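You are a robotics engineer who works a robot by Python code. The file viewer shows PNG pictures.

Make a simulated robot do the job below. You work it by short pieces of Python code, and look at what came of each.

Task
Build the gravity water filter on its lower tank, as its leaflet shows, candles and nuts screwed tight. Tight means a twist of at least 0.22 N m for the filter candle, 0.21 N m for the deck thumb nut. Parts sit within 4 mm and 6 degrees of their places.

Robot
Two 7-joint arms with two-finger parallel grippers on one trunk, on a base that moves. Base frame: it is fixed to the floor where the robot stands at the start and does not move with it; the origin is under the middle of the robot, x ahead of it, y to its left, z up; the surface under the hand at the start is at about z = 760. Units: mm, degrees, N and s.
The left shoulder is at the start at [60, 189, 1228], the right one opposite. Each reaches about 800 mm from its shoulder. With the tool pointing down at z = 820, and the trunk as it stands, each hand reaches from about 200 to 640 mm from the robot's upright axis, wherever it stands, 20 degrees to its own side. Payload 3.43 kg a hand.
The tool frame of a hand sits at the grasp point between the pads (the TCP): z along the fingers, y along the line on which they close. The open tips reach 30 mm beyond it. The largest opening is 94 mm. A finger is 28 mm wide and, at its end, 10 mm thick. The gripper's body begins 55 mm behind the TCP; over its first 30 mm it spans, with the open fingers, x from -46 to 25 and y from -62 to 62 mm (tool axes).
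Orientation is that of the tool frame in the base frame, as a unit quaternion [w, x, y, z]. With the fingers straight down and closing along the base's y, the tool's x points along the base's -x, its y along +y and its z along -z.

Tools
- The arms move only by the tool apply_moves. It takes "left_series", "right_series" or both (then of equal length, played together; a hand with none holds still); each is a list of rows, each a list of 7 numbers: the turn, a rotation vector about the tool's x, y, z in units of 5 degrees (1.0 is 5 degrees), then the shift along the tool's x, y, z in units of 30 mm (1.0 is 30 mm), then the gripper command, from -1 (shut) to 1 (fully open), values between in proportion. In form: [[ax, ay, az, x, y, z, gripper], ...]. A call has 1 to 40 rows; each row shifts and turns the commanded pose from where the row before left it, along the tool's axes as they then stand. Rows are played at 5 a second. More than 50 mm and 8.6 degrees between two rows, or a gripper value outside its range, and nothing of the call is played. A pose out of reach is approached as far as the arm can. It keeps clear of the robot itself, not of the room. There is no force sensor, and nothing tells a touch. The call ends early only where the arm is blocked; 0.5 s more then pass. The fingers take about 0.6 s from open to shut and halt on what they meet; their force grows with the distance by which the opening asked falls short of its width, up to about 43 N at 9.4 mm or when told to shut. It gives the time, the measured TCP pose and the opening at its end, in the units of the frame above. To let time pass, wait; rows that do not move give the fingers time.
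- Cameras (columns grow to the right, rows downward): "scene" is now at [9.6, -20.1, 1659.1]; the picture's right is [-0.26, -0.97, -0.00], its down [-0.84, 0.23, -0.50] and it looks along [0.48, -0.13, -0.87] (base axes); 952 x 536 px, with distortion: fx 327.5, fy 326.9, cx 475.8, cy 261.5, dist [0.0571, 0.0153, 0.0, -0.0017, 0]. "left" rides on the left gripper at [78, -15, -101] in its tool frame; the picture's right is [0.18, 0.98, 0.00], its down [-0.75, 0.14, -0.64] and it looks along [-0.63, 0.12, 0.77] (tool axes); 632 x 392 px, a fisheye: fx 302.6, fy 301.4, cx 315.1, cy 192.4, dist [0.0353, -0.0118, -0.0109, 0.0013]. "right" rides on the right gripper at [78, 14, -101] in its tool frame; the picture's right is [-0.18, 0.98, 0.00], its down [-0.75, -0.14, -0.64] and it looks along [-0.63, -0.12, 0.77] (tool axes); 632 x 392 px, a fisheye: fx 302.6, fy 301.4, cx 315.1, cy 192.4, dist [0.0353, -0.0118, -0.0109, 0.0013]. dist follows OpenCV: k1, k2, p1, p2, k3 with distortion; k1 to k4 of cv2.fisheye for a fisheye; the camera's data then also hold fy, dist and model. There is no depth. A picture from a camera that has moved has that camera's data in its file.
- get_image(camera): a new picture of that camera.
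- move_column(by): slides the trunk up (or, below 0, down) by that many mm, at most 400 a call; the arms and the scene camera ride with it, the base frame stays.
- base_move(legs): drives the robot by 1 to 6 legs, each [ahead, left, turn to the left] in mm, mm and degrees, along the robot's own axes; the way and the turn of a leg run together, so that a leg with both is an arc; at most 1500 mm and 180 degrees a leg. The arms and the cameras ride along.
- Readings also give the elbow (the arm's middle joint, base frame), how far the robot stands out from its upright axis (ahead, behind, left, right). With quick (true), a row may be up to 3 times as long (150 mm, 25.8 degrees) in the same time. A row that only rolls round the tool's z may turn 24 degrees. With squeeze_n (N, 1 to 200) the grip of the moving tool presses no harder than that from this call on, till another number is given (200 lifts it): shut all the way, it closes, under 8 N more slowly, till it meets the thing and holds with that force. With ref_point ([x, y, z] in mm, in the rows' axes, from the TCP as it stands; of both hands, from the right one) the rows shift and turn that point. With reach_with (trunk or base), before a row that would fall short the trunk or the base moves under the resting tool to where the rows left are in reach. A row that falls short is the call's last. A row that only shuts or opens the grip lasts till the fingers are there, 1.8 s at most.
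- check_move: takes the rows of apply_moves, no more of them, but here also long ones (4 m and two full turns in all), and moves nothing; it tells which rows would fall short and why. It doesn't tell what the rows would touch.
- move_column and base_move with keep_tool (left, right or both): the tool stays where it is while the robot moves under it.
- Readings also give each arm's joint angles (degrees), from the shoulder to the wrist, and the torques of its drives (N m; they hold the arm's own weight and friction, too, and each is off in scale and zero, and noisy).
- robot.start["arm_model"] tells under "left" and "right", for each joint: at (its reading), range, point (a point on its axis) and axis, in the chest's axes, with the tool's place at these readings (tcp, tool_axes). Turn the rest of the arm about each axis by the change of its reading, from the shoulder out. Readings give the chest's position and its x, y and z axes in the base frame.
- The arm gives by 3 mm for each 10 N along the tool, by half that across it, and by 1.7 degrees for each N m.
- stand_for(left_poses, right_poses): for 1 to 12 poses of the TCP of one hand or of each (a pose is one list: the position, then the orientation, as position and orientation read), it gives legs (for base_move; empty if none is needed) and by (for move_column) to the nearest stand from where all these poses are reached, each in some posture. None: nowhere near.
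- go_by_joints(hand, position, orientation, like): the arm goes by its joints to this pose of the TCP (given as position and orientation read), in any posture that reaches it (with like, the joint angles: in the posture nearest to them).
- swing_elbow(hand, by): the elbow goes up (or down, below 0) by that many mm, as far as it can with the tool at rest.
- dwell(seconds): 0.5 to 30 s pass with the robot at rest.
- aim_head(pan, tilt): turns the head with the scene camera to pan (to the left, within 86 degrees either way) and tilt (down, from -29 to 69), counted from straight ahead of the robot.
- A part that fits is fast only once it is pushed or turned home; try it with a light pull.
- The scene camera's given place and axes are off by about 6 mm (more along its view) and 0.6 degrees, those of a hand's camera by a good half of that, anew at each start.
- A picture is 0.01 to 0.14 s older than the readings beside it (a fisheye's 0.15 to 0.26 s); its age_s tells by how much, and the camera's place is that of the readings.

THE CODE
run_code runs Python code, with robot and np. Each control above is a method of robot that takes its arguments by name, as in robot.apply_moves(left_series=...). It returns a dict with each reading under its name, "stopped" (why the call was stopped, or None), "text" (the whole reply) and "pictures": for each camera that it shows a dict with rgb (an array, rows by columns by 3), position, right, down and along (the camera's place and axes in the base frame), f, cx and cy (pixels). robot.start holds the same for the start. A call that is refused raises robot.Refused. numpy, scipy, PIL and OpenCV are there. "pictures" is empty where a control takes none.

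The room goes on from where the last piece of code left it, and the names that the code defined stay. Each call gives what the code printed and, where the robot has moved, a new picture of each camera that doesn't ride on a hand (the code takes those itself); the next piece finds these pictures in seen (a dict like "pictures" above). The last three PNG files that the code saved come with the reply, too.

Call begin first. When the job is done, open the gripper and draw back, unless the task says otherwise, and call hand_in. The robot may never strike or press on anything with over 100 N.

Request:
begin()

```text
The code runs in /workdir/runs/start0.
t: 0.0
left_position: [466.7, 77.0, 1029.7]
left_orientation: [-0.001, 0.0, 1.0, 0.0]
left_gripper_width: 94.1
left_joint angles: [-15.2, 32.3, 19.7, 91.6, 0.0, 36.4, 15.2]
left_joint torques: [-0.99, -14.86, -9.45, -1.46, 0.15, -0.05, 0.2]
left_elbow: [283.8, 126.4, 1432.7]
right_position: [272.6, -478.7, 1092.7]
right_orientation: [-0.001, 0.0, 1.0, 0.0]
right_gripper_width: 94.2
right_joint angles: [53.9, 18.2, 14.9, 109.6, 0.0, 37.3, -53.9]
right_joint torques: [0.19, -10.64, -7.42, -3.47, 0.12, 0.07, 0.01]
right_elbow: [158.2, -319.6, 1492.6]
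trunk travel left (down, up): [-800.0, 190.0]
robot x, y, heading: [-1.0, -1.2, -0.2]
stands out: [517.0, 230.0, 268.0, 540.0]
chest position: [1.8, -1.3, 1227.8]
chest axes: [[1.0, 0.0, -0.0014], [0.0, 1.0, 0.0011], [0.0014, -0.0011, 1.0]]
head pan, tilt: [-15.1, 59.9]
at 0 s; pictures: scene
```

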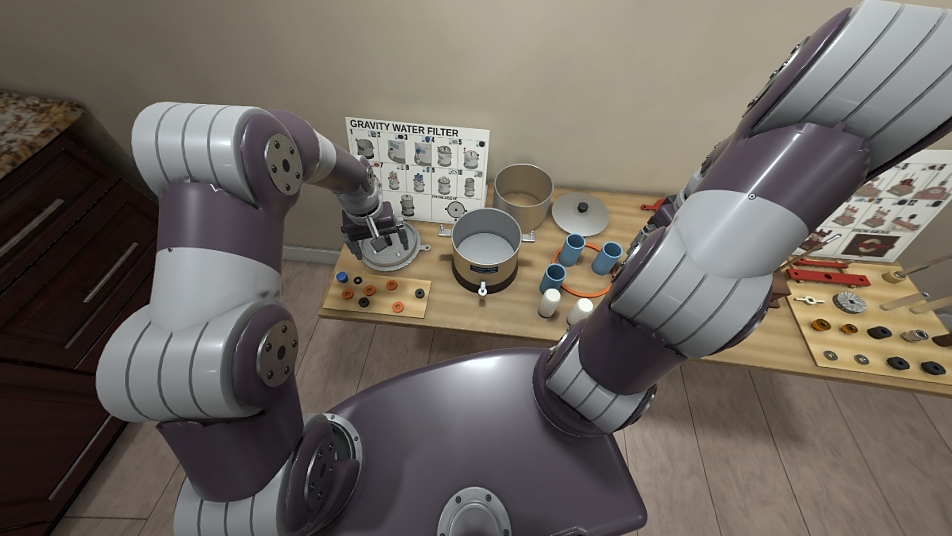

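```python
import numpy as np, cv2, time
from PIL import Image
print(robot.start.keys())
print(robot.start['arm_model'])
def save(rgb,name,scale=1,crop=None):
    im=np.array(rgb)
    if crop is not None:
        x0,y0,x1,y1=crop; im=im[y0:y1,x0:x1]
    if scale!=1: im=cv2.resize(im,None,fx=scale,fy=scale,interpolation=cv2.INTER_CUBIC)
    Image.fromarray(im.astype(np.uint8)).save(name)
s=robot.start['pictures']['scene']
print({k:v for k,v in s.items() if k!='rgb'})
save(s['rgb'],'a.png',4,(310,100,660,340))
r=robot.get_image(camera='left')
print(r.keys()); print(r['text'])
l=r['pictures']['left']; print({k:v for k,v in l.items() if k!='rgb'})
save(l['rgb'],'b.png',2)
r=robot.get_image(camera='right')
save(r['pictures']['right']['rgb'],'c.png',2)
```

```text
dict_keys(['stopped', 'text', 't', 'left_position', 'left_orientation', 'left_gripper_width', 'left_joint angles', 'left_joint torques', 'left_elbow', 'right_position', 'right_orientation', 'right_gripper_width', 'right_joint angles', 'right_joint torques', 'right_elbow', 'trunk travel left (down, up)', 'robot x, y, heading', 'stands out', 'chest position', 'chest axes', 'head pan, tilt', 'pictures', 'arm_model'])
{'left': {'at': [-15.24, 32.3, 19.69, 91.58, 0.0, 36.41, 15.24], 'range': [[-129.0, 129.0], [-18.0, 155.0], [-26.0, 95.0], [2.0, 147.0], [-164.0, 164.0], [-115.0, 55.0], [-172.0, 172.0]], 'point': [[58.5, 190.1, -99.7], [58.3, 190.2, 0.3], [140.0, 168.1, 134.6], [281.2, 129.7, 205.3], [357.8, 108.8, 156.4], [463.4, 79.9, 8.5], [463.5, 79.8, -61.5]], 'axis': [[-0.0014, 0.0011, 1.0], [0.2628, 0.9648, -0.0008], [0.2628, 0.9648, -0.0008], [0.2628, 0.9648, -0.0008], [-0.5741, 0.157, 0.8036], [0.2629, 0.9648, -0.0007], [-0.0016, 0.0012, 1.0]], 'slides': [False, False, False, False, False, False, False], 'tcp': [463.7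, 79.7, -196.5], 'tool_axes': [[-1.0, 0.0, -0.0016], [0.0, 1.0, -0.0012], [0.0016, -0.0012, -1.0]]}, 'right': {'at': [53.88, 18.18, 14.87, 109.59, 0.01, 37.34, -53.87], 'range': [[-129.0, 129.0], [-18.0, 155.0], [-26.0, 95.0], [2.0, 147.0], [-164.0, 164.0], [-115.0, 55.0], [-172.0, 172.0]], 'point': [[58.5, -187.5, -99.3], [58.3, -187.4, 0.7], [87.3, -227.2, 151.6], [155.3, -320.5, 266.0], [202.6, -385.3, 218.4], [268.6, -475.6, 72.4], [268.8, -475.7, 2.4]], 'axis': [[0.0014, -0.0011, -1.0], [0.8077, 0.5895, 0.0004], [0.8077, 0.5895, 0.0004], [0.8077, 0.5895, 0.0004], [0.3589, -0.4911, -0.7937], [0.8078, 0.5895, 0.0005], [0.0017, -0.0015, -1.0]], 'slides': [False, False, False, False, False, False, False], 'tcp': [269.0, -475.9, -132.6], 'tool_axes': [[-1.0, 0.0001, -0.0017], [0.0001, 1.0, -0.0015], [0.0017, -0.0015, -1.0]]}}
{'position': array([   9.6,  -20.1, 1659.1]), 'right': array([-2.611e-01, -9.653e-01, -8.000e-04]), 'down': array([-0.8355,  0.2264, -0.5007]), 'along': array([ 0.4835, -0.1301, -0.8656]), 'f': 327.5, 'cx': 475.8, 'cy': 261.5, 'fy': 326.9, 'dist': array([ 0.0571,  0.0153,  0.    , -0.0017,  0.    ]), 'model': 'radial', 'age_s': 0.027}
dict_keys(['stopped', 'text', 'taken', 'pictures'])
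taken
{'position': array([ 387.7,   62.7, 1130.8]), 'right': array([-1.827e-01,  9.832e-01, -4.000e-04]), 'down': array([0.7545, 0.1404, 0.6411]), 'along': array([ 0.6304,  0.1168, -0.7674]), 'f': 302.6, 'cx': 315.1, 'cy': 192.4, 'fy': 301.4, 'dist': array([ 0.0353, -0.0118, -0.0109,  0.0013]), 'model': 'fisheye', 'age_s': 0.247}
at 0 s; pictures: a.png, b.png, c.png
```

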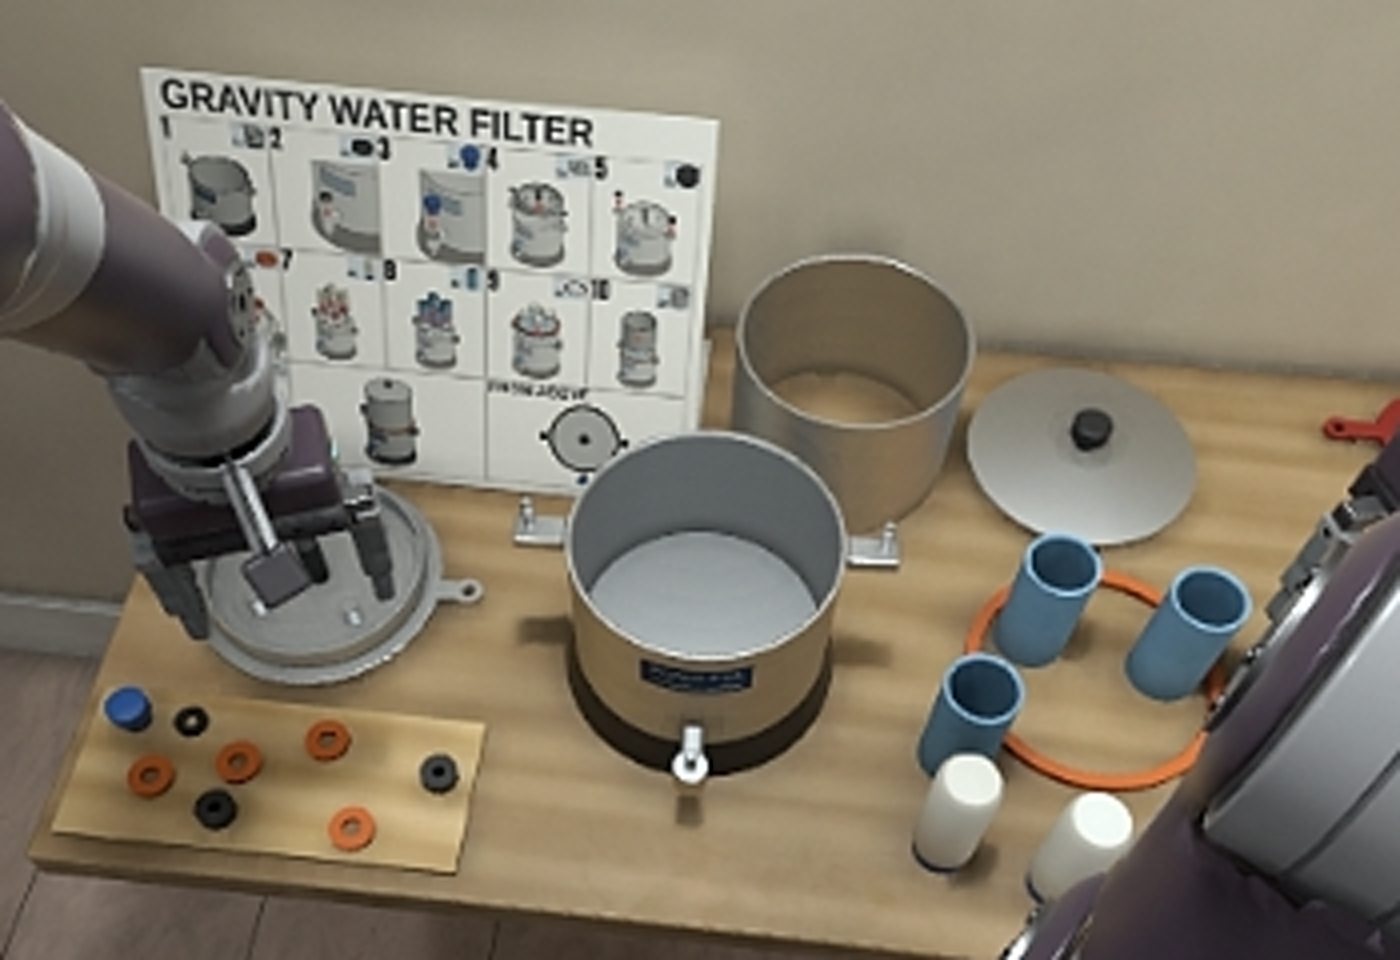

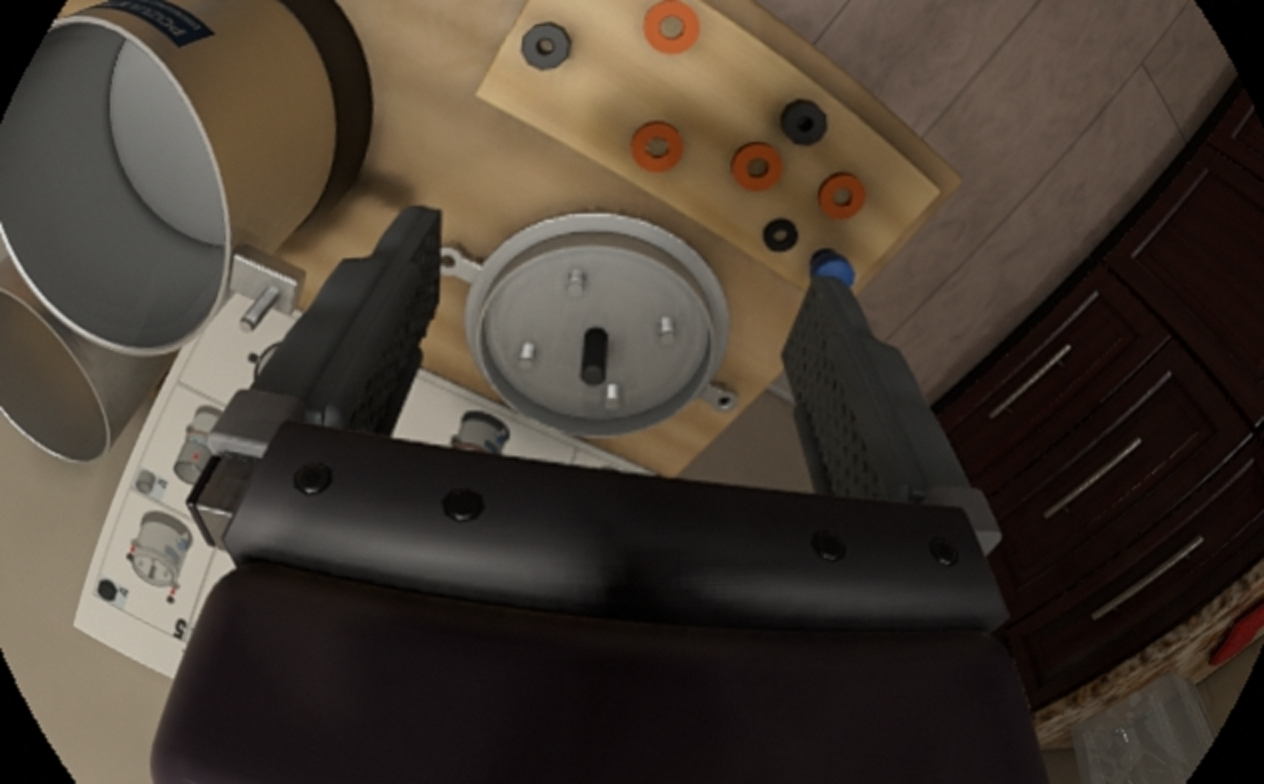

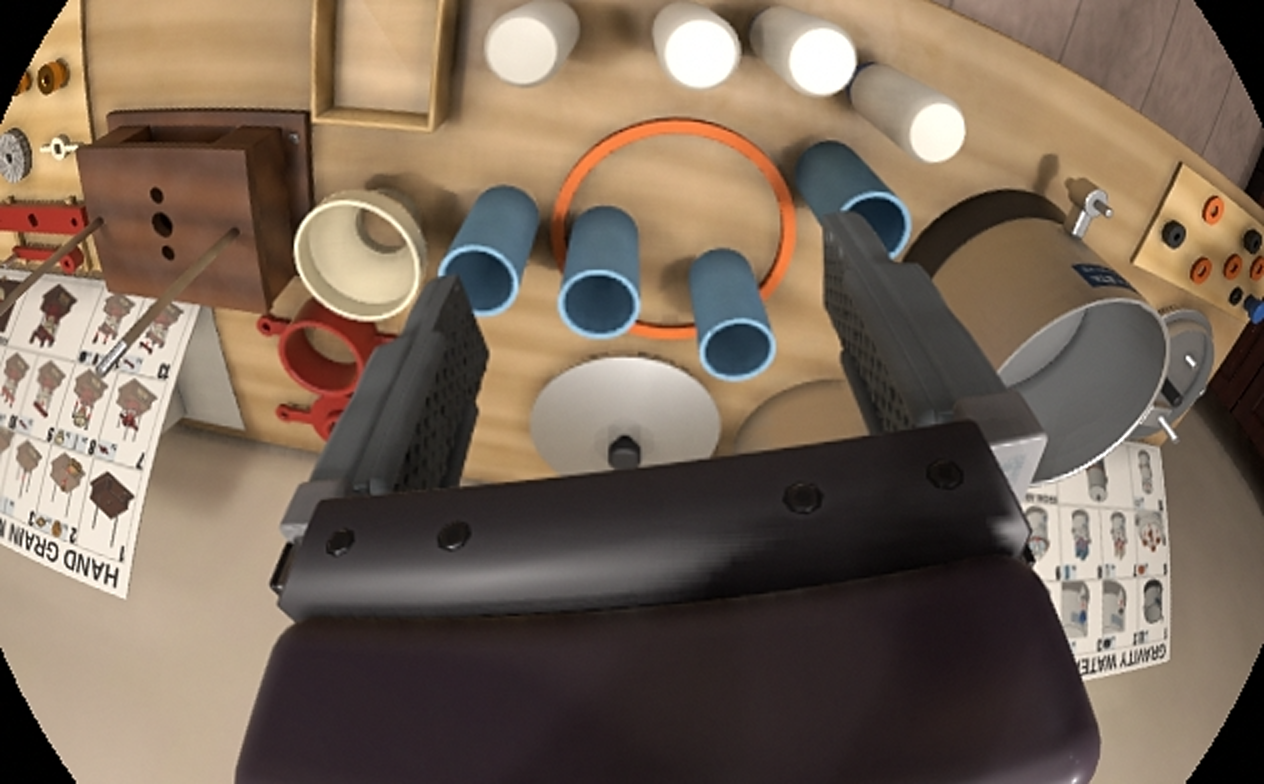

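```python
from scipy.spatial.transform import Rotation as Rot
from scipy.optimize import least_squares
np.set_printoptions(precision=2,suppress=True,linewidth=160)
S=dict(robot.start)
grip={'left':1.0,'right':1.0}
def upd(r):
    for k,v in r.items():
        if k not in('pictures',): S[k]=v
    return r
def q2R(q): return Rot.from_quat([q[1],q[2],q[3],q[0]]).as_matrix()
def R2q(R):
    q=Rot.from_matrix(R).as_quat(); return [q[3],q[0],q[1],q[2]]
def pose(h): return np.array(S[h+'_position'],float), q2R(S[h+'_orientation'])
RD=np.diag([-1.,1,-1])
def Rz(a): return Rot.from_euler('z',a,degrees=True).as_matrix()
def Ry(a): return Rot.from_euler('y',a,degrees=True).as_matrix()
def Rx(a): return Rot.from_euler('x',a,degrees=True).as_matrix()
def down(yaw=0,tilt=0): # tilt>0: fingers point forward(away from the camera side)
    return Rz(yaw)@Ry(-tilt)@RD
def unproj(p,uv):
    uv=np.array(uv,float).reshape(-1,1,2)
    K=np.array([[p['f'],0,p['cx']],[0,p['fy'],p['cy']],[0,0,1.]])
    if p['model']=='fisheye':
        xd=(uv[:,0,0]-p['cx'])/p['f']; yd=(uv[:,0,1]-p['cy'])/p['fy']
        td=np.hypot(xd,yd); t=td.copy(); k=p['dist']
        for i in range(15):
            f=t*(1+k[0]*t**2+k[1]*t**4+k[2]*t**6+k[3]*t**8)-td
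            t-=f/(1+3*k[0]*t**2+5*k[1]*t**4+7*k[2]*t**6+9*k[3]*t**8)
        s=np.sin(t)/np.maximum(td,1e-9)
        c=np.stack([xd*s,yd*s,np.cos(t)],1)
    else:
        n=cv2.undistortPoints(uv,K,np.array(p['dist']))[:,0]
        c=np.c_[n,np.ones(len(n))]
    d=c@np.array([p['right'],p['down'],p['along']])
    return d/np.linalg.norm(d,axis=1,keepdims=True)
def proj(p,P):
    P=np.array(P,float).reshape(-1,3)
    c=(P-p['position'])@np.array([p['right'],p['down'],p['along']]).T
    k=p['dist']
    if p['model']=='fisheye':
        r=np.hypot(c[:,0],c[:,1]); t=np.arctan2(r,c[:,2])
        td=t*(1+k[0]*t**2+k[1]*t**4+k[2]*t**6+k[3]*t**8)
        s=td/np.maximum(r,1e-9)
        return np.c_[p['f']*c[:,0]*s+p['cx'],p['fy']*c[:,1]*s+p['cy']]
    x=c[:,0]/c[:,2]; y=c[:,1]/c[:,2]; r2=x*x+y*y
    rad=1+k[0]*r2+k[1]*r2**2+k[4]*r2**3
    xd=x*rad+2*k[2]*x*y+k[3]*(r2+2*x*x); yd=y*rad+k[2]*(r2+2*y*y)+2*k[3]*x*y
    return np.c_[p['f']*xd+p['cx'],p['fy']*yd+p['cy']]
def onz(p,uv,z):
    d=unproj(p,uv); t=(z-p['position'][2])/d[:,2]
    o=p['position']+d*t[:,None]
    return o[0] if len(o)==1 else o
def tri(obs):
    A=np.zeros((3,3));b=np.zeros(3)
    for p,uv in obs:
        d=unproj(p,uv)[0]; M=np.eye(3)-np.outer(d,d); A+=M; b+=M@p['position']
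    X=np.linalg.solve(A,b)
    return X,[float(np.linalg.norm(proj(p,X)[0]-np.array(uv))) for p,uv in obs]
s0=robot.start['pictures']['scene']; l0=l; r0=r['pictures']['right']
def sc(u,v): return (310+(u+.5)/4-.5,100+(v+.5)/4-.5)
def h2(u,v): return ((u+.5)/2-.5,(v+.5)/2-.5)
for n,a,b in [('nutA',(439,772),(545,45)),('nutB',(215,808),(804,121)),('wash',(352,828),(671,27)),('blk',(190,720),(780,235)),('studL',(527,500),(246,326))]:
    print(n,tri([(s0,sc(*a)),(l0,h2(*b))]))
for n,a,b in [('lidknob',(1092,425),(624,456)),('sleeve',(1064,563),(737,349)),('candle',(971,778),(937,131)),('tap',(690,758),(1105,210))]:
    print(n,tri([(s0,sc(*a)),(r0,h2(*b))]))
for n,a in [('leafBL',(486,484)),('leafBR',(700,497)),('tabFL',(32,855)),('tabF',(900,945)),('tabB',(1200,370))]:
    print(n,onz(s0,sc(*a),760))
print(tri([(s0,sc(718,121)),(l0,h2(75,627))]))
```

```text
nutA (array([438.64,  30.13, 791.8 ]), [1.6719923893109594, 4.414056375286479])
nutB (array([462.78, 192.09, 761.55]), [2.403324913420158, 5.297196148448886])
wash (array([420.88,  97.91, 768.78]), [2.182345401545691, 5.352709891914603])
blk (array([560.21, 213.08, 725.95]), [2.237181130990888, 4.434436534186213])
studL (array([533.23, -67.49, 954.65]), [0.9377067202950907, 3.0886028174747344])
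lidknob (array([ 600.49, -546.75,  802.61]), [0.35193062177330175, 0.5850908721059918])
sleeve (array([ 445.81, -437.07,  864.79]), [0.049676858506281896, 0.08313682475893204])
candle (array([ 303.14, -306.52,  871.23]), [0.5189697697384057, 1.1799477987109326])
tap (array([ 379.77, -137.36,  839.33]), [0.6280016672316705, 1.162773644839421])
leafBL [707.39 -50.37 760.  ]
leafBR [ 646.69 -222.78  760.  ]
tabFL [464.24 326.19 760.  ]
tabF [ 236.84 -251.12  760.  ]
tabB [ 663.39 -691.39  760.  ]
(array([ 773.6 , -268.53, 1024.55]), [1.1756181122917602, 2.272054672207019])
at 0 s; pictures: none, as the robot has not moved
```

```python
CAM={'left':np.array([78,-15,-101.]),'right':np.array([78,14,-101.])}
def mkrows(p0,R0,p1,R1,g,step=30,astep=7,n=None):
    p0=np.array(p0,float);p1=np.array(p1,float)
    rv=Rot.from_matrix(R0.T@R1).as_rotvec(degrees=True)
    if n is None: n=max(1,int(np.ceil(max(np.linalg.norm(p1-p0)/step,np.linalg.norm(rv)/astep)-1e-6)))
    rows=[];R=R0.copy();dR=Rot.from_rotvec(rv/n,degrees=True).as_matrix()
    for i in range(n):
        d=R.T@((p1-p0)/n)
        rows.append([float(x) for x in list(rv/n/5)+list(d/30)+[g]])
        R=R@dR
    return rows
def play(h,rows,**kw):
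    r=None
    for i in range(0,len(rows),40):
        r=upd(robot.apply_moves(**{h+'_series':rows[i:i+40]},**kw))
        if r['stopped']: print('STOPPED',r['stopped'],'|',r['text'][:300]); break
    grip[h]=rows[-1][6]
    return r
def err(h,p,R):
    p1,R1=pose(h); return p1-np.array(p), Rot.from_matrix(R1@R.T).as_rotvec(degrees=True)
def goto(h,p=None,R=None,g=None,step=30,astep=7,v=True,**kw):
    p0,R0=pose(h)
    if p is None:p=p0
    if R is None:R=R0
    if g is None:g=grip[h]
    r=play(h,mkrows(p0,R0,p,R,g,step,astep),**kw)
    if v:
        e,a=err(h,p,R); print(h,'at',pose(h)[0],'err',e,a,'w',S[h+'_gripper_width'],'j',S[h+'_joint angles'])
    return r
def chk(h,p,R):
    p0,R0=pose(h)
    r=robot.check_move(**{h+'_series':mkrows(p0,R0,p,R,grip[h])}); print(r['text']); return r
def snap(c):
    return robot.get_image(camera=c)['pictures'][c]
def saver(p,name,scale=2):
    save(p['rgb'][::-1,::-1],name,scale)
R=down(-21,45); c=np.array([600,-10,1040.]); p=c-R@CAM['left']; print(p)
chk('left',p,R)
```

```text
[ 723.54  -41.36 1023.74]
every row is in reach
at 0 s; pictures: scene
```

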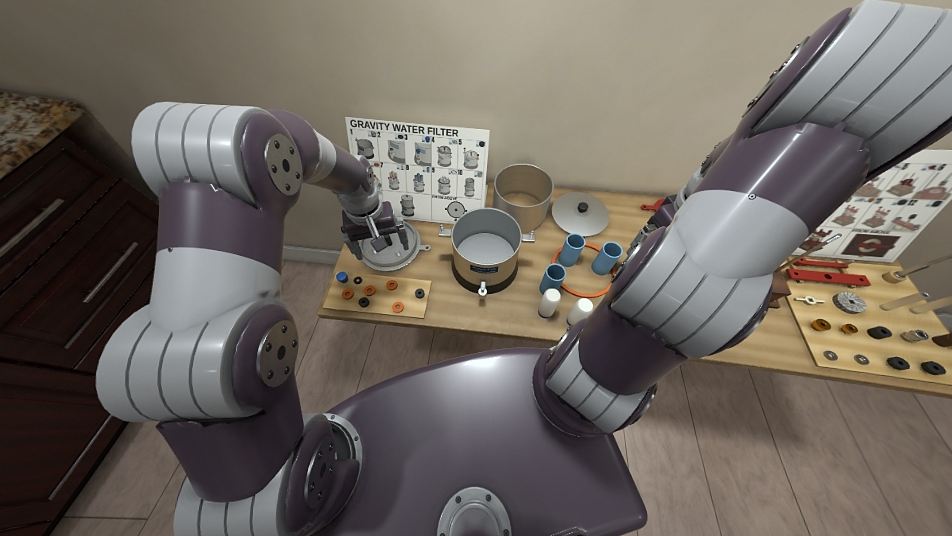

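```python
R=down(-21,40); c=np.array([560,0,1070.]); p=c-R@CAM['left']; print(p)
goto('left',p,R)
l1=snap('left'); saver(l1,'a.png',2)
```

```text
[ 681.77  -30.68 1042.77]
left at [ 682.8  -30.  1042.9] err [1.03 0.68 0.13] [0.11 0.05 0.2 ] w 94.1 j [-18.9, 55.8, 13.2, 59.2, 6.4, 11.9, -7.8]
at 2 s; pictures: scene, a.png
```

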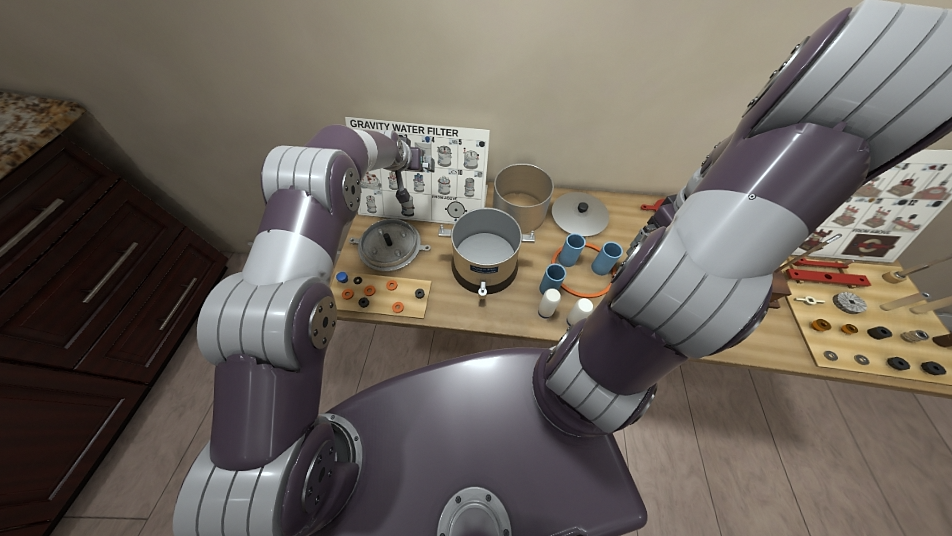

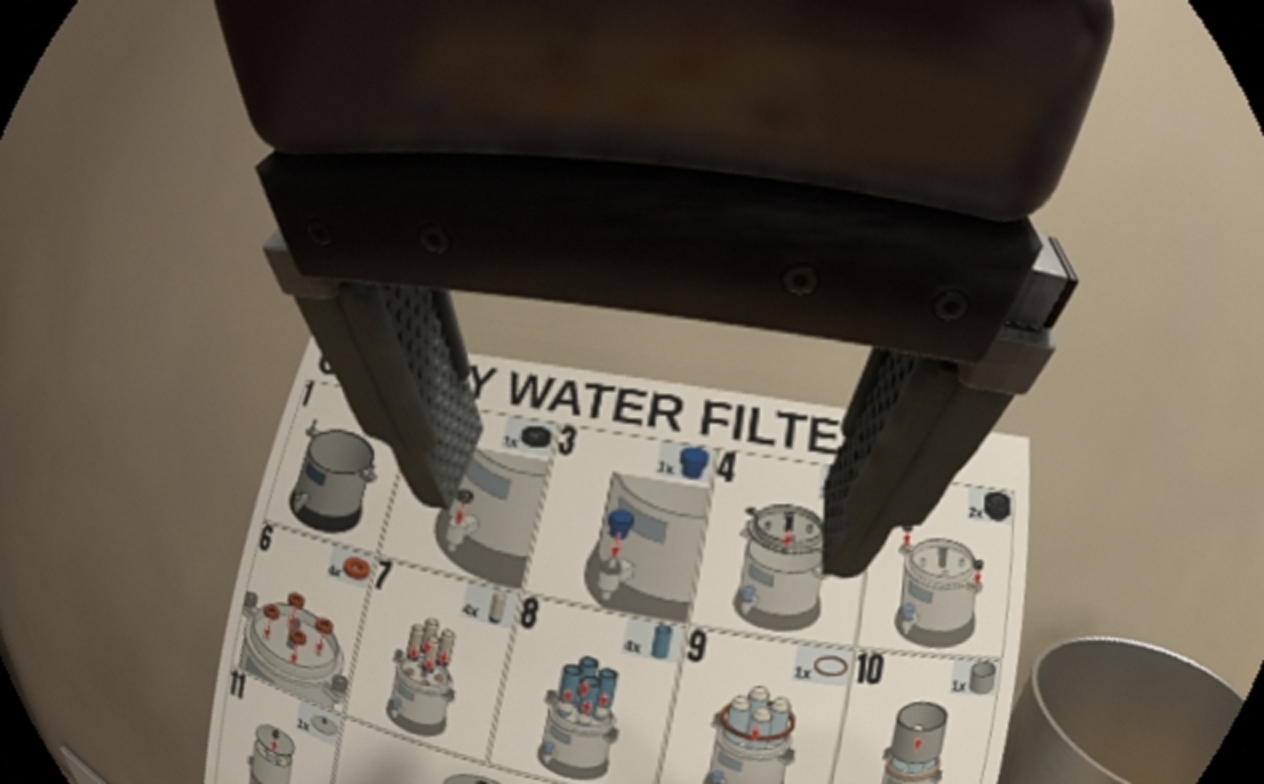

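```python
def rr(u,v,s=2): # pixel in rotated, scaled picture -> raw
    return (631-((u+.5)/s-.5),391-((v+.5)/s-.5))
TR,e=tri([(s0,sc(718,121)),(l0,h2(75,627)),(l1,rr(1029,437))]);print(TR,e)
P3,e=tri([(s0,sc(470,157)),(l1,rr(694,462))]);print(P3,e)
P5,e=tri([(s0,sc(686,176)),(l0,h2(107,590)),(l1,rr(996,505))]);print(P5,e)
P1,e=tri([(s0,sc(166,127)),(l1,rr(308,393))]);print(P1,e)
P10,e=tri([(s0,sc(676,297)),(l0,h2(146,482)),(l1,rr(982,676))]);print(P10,e)
P6,e=tri([(s0,sc(266,259)),(l1,rr(356,568))]);print(P6,e)
P8,e=tri([(s0,sc(471,279)),(l1,rr(662,641))]);print(P8,e)
Ps=np.array([TR,P3,P5,P1,P10,P6,P8]); LC=Ps.mean(0); LN=np.linalg.svd(Ps-LC)[2][2]; LN*=-np.sign(LN[0]); print(LC,LN)
```

```text
[ 774.48 -268.76 1024.21] [1.08299827591688, 2.442994357904769, 0.5207843982031974]
[819.64 -93.54 994.77] [1.2942755346926234, 3.793097229088182]
[ 762.92 -242.88  990.78] [1.3482637775422979, 3.8148509329359204, 1.7101577883586616]
[922.15 116.75 988.37] [1.9454111765489506, 4.655235271812441]
[ 720.05 -223.41  918.13] [0.9390848075592302, 4.136253626849374, 3.292270997867579]
[858.71  73.   907.05] [1.8033212522376842, 5.07314276792426]
[763.84 -72.87 933.17] [0.6359713076211442, 2.1662808434866996]
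[ 803.11 -101.67  965.21] [-0.74  0.35  0.57]
at 2 s; pictures: none, as the robot has not moved
```

```python
LN=np.array([-0.80,0.32,0.5]);LN/=np.linalg.norm(LN)
LU=np.array([-0.366,-0.93,0]); LU-=LN*(LU@LN); LU/=np.linalg.norm(LU); LV=np.cross(LU,LN); print(LU,LV)
def rect(p,C,w=200,h=130,s=5):
    xs=(np.arange(int(w*s))/s-w/2); ys=(np.arange(int(h*s))/s-h/2)
    X,Y=np.meshgrid(xs,ys)
    P=C+X.reshape(-1,1)*LU+Y.reshape(-1,1)*LV
    uv=proj(p,P).reshape(X.shape+(2,)).astype(np.float32)
    return cv2.remap(p['rgb'],uv[...,0],uv[...,1],cv2.INTER_CUBIC)
LP=[l0,l1]
R=down(-21,50)
def lview(C,d=185):
    dirv=R@np.array([-np.sin(np.radians(16)),0,np.cos(np.radians(16))])
    c=C-dirv*d; p=c-R@CAM['left']
    tip=p+R[:,2]*30
    print('cam',c,'tcp',p,'tip dist',(tip-LC)@LN)
    return p
C=P3+LU*(-55)+LV*30
p=lview(C)
goto('left',p,R); a=snap('left');LP.append(a); saver(a,'a.png',2); save(rect(a,C,260,170,5),'b.png')
```

```text
[-0.37 -0.93  0.  ] [-0.47  0.18 -0.86]
cam [ 668.2    23.64 1043.93] tcp [ 792.62   -8.05 1038.76] tip dist 45.86170891334549
left at [ 779.8  -11.9 1039.1] err [-12.82  -3.85   0.34] [ 0.54  0.99 -0.2 ] w 94.1 j [-14.1, 94.7, -11.5, 18.6, 10.7, 29.8, -14.1]
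at 4 s; pictures: scene, a.png, b.png
```

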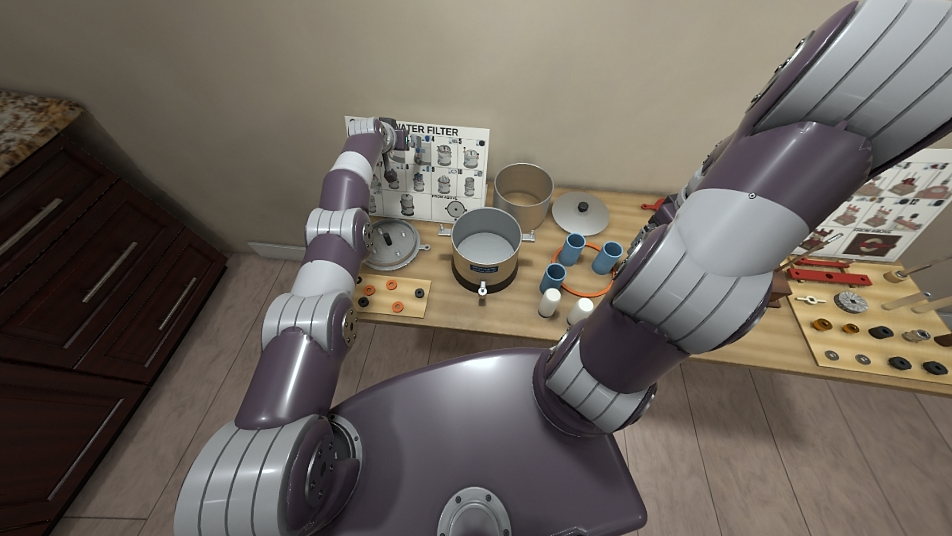

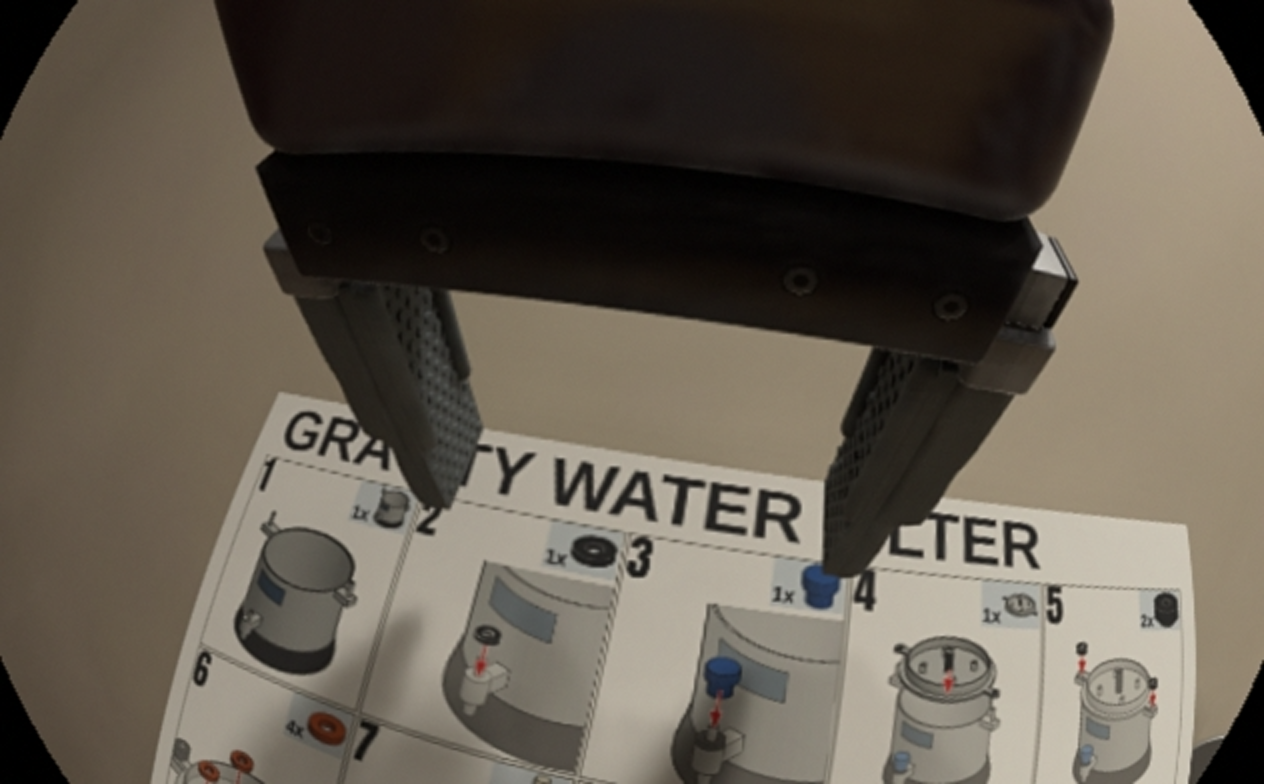

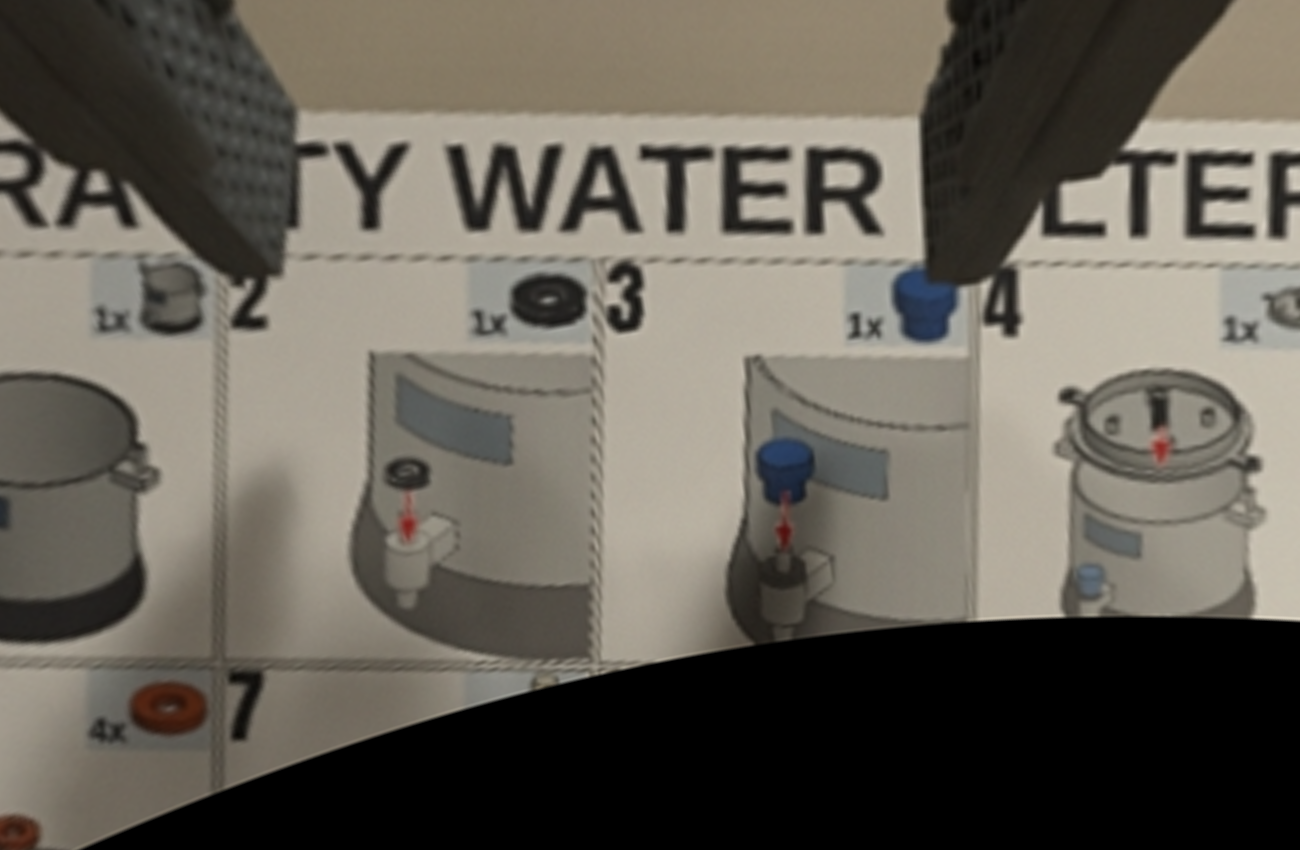

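```python
R=down(-21,40)
C=P3+LU*(-75)+LV*115
p=lview(C,190)
goto('left',p,R); a=snap('left');LP.append(a); save(rect(a,C,300,200,4.5),'a.png')
R=down(-21,32)
C=P3+LU*(85)+LV*120
p=lview(C,205)
goto('left',p+[0,0,0],R); a=snap('left');LP.append(a); save(rect(a,C,300,220,4.5),'b.png')
```

```text
cam [ 646.63   53.73 1001.37] tcp [768.4   23.05 974.13] tip dist 44.205310540338054
left at [ 774.7    0.3 1016.9] err [  6.3  -22.75  42.77] [-2.21 -5.73 -0.18] w 94.1 j [-13.1, 96.2, -10.2, 16.1, 11.0, 32.6, -15.0]
cam [ 589.91  -95.85 1028.35] tcp [ 707.01 -124.73  984.04] tip dist 52.69870060013425
left at [ 740.6  -56.7 1002.4] err [33.59 68.03 18.36] [-2.98 -7.27  0.24] w 94.1 j [-19.6, 91.2, -8.3, 24.4, 1.6, 32.7, -2.2]
at 6 s; pictures: scene, a.png, b.png
```

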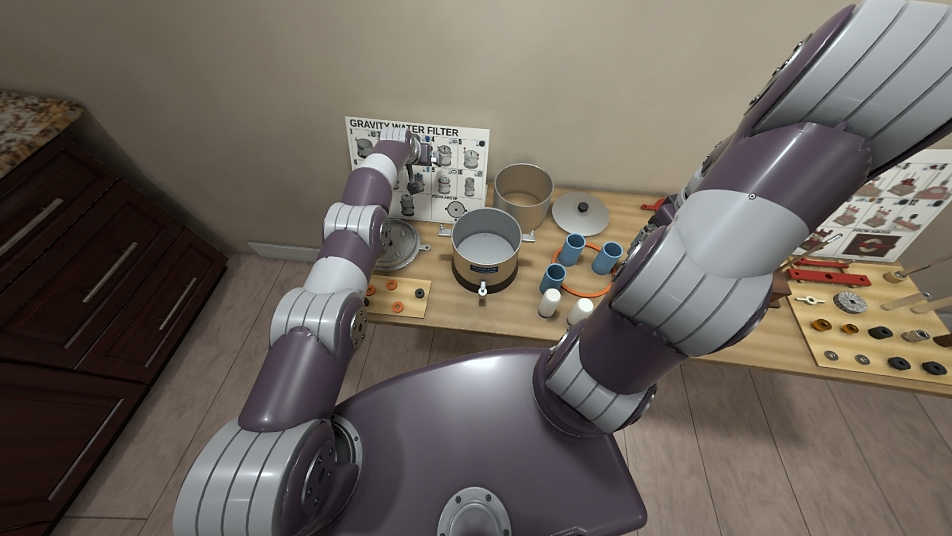

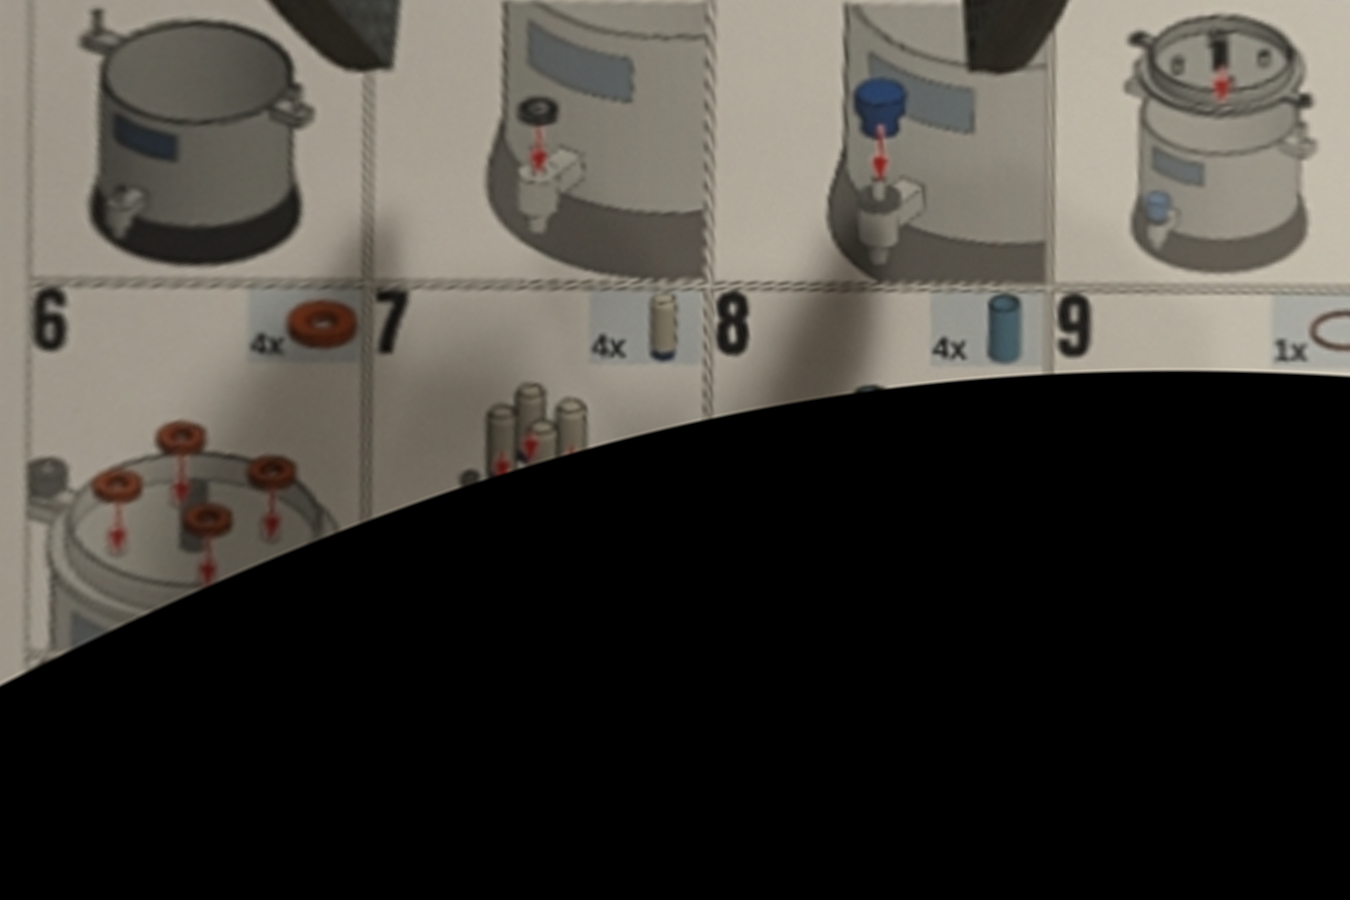

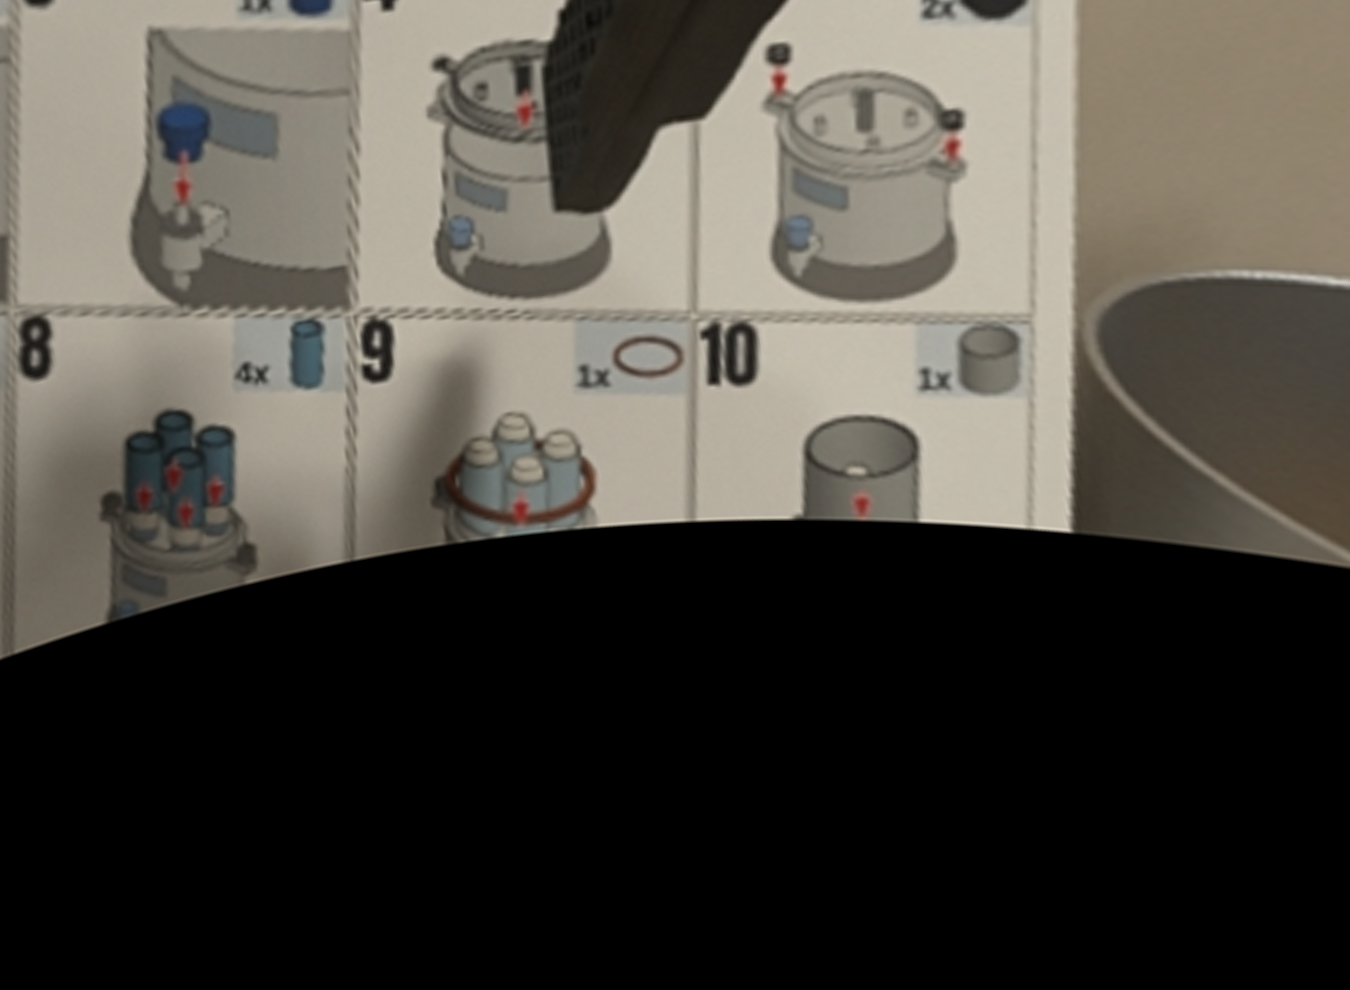

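```python
print(S['text'])
R=down(-21,25)
goto('left',[660,-20,1010],down(-21,38))
goto('left',[640,-20,960],down(-21,22)); print(S['text'])
a=snap('left');LP.append(a); C=P3+LU*(0)+LV*170; save(rect(a,C,440,260,3.2),'a.png'); saver(a,'b.png')
```

```text
t: 6.1
left_position: [740.6, -56.7, 1002.4]
left_orientation: [0.335, 0.169, 0.925, -0.063]
left_gripper_width: 94.1
left_joint angles: [-19.6, 91.2, -8.3, 24.4, 1.6, 32.7, -2.2]
left_joint torques: [-1.19, -21.38, -12.7, -4.0, 0.18, -0.76, 0.17]
left_elbow: [362.2, 78.3, 1210.5]
left hand out of reach, approached as far as the arm can: row 3 (row 3: the arm is stretched; short by 19.0 mm and 2.0 degrees)
right_position: [272.6, -478.6, 1092.9]
right_orientation: [-0.001, 0.0, 1.0, 0.001]
right_gripper_width: 94.2
right_joint angles: [53.9, 18.9, 12.9, 110.8, 0.0, 37.4, -53.9]
right_joint torques: [0.61, -10.12, -7.47, -3.7, 0.15, 0.07, -0.04]
right_elbow: [158.1, -320.2, 1491.4]
left joints allow a turn about the tool's z of: [170.0, -170.0]
trunk travel left (down, up): [-800.0, 190.0]
robot x, y, heading: [-1.0, -1.2, -0.2]
stands out: [788.0, 230.0, 271.0, 540.0]
chest position: [2.0, -1.5, 1226.2]
chest axes: [[1.0, 0.0, -0.002], [0.0, 1.0, 0.0013], [0.002, -0.0013, 1.0]]
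head pan, tilt: [-15.1, 59.9]
left at [ 658.5  -20.  1012. ] err [-1.5  0.   2. ] [ 0.06  0.01 -0.06] w 94.1 j [-18.6, 54.1, 15.9, 65.1, 12.1, 7.0, -13.9]
left at [639.4 -19.2 959.9] err [-0.6  0.8 -0.1] [ 0.41  0.22 -0.19] w 94.1 j [-19.5, 66.6, 7.6, 55.9, 0.8, 28.2, -2.3]
t: 8.9
left_position: [639.4, -19.2, 959.9]
left_orientation: [0.185, 0.181, 0.965, -0.032]
left_gripper_width: 94.1
left_joint angles: [-19.5, 66.6, 7.6, 55.9, 0.8, 28.2, -2.3]
left_joint torques: [-1.05, -20.71, -10.86, -2.81, 0.08, -0.55, 0.19]
left_elbow: [350.5, 85.2, 1298.0]
right_position: [272.7, -478.9, 1092.7]
right_orientation: [-0.001, 0.0, 1.0, 0.001]
right_gripper_width: 94.2
right_joint angles: [53.9, 18.9, 12.9, 110.8, 0.0, 37.4, -53.9]
right_joint torques: [0.34, -10.45, -7.35, -3.63, 0.13, 0.1, 0.0]
right_elbow: [158.1, -320.2, 1491.4]
left joints allow a turn about the tool's z of: [170.0, -170.0]
trunk travel left (down, up): [-800.0, 190.0]
robot x, y, heading: [-1.0, -1.2, -0.2]
stands out: [682.0, 230.0, 271.0, 541.0]
chest position: [2.1, -1.7, 1226.2]
chest axes: [[1.0, 0.0, -0.002], [0.0, 1.0, 0.0015], [0.002, -0.0015, 1.0]]
head pan, tilt: [-15.1, 59.9]
at 9 s; pictures: scene, a.png, b.png
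```

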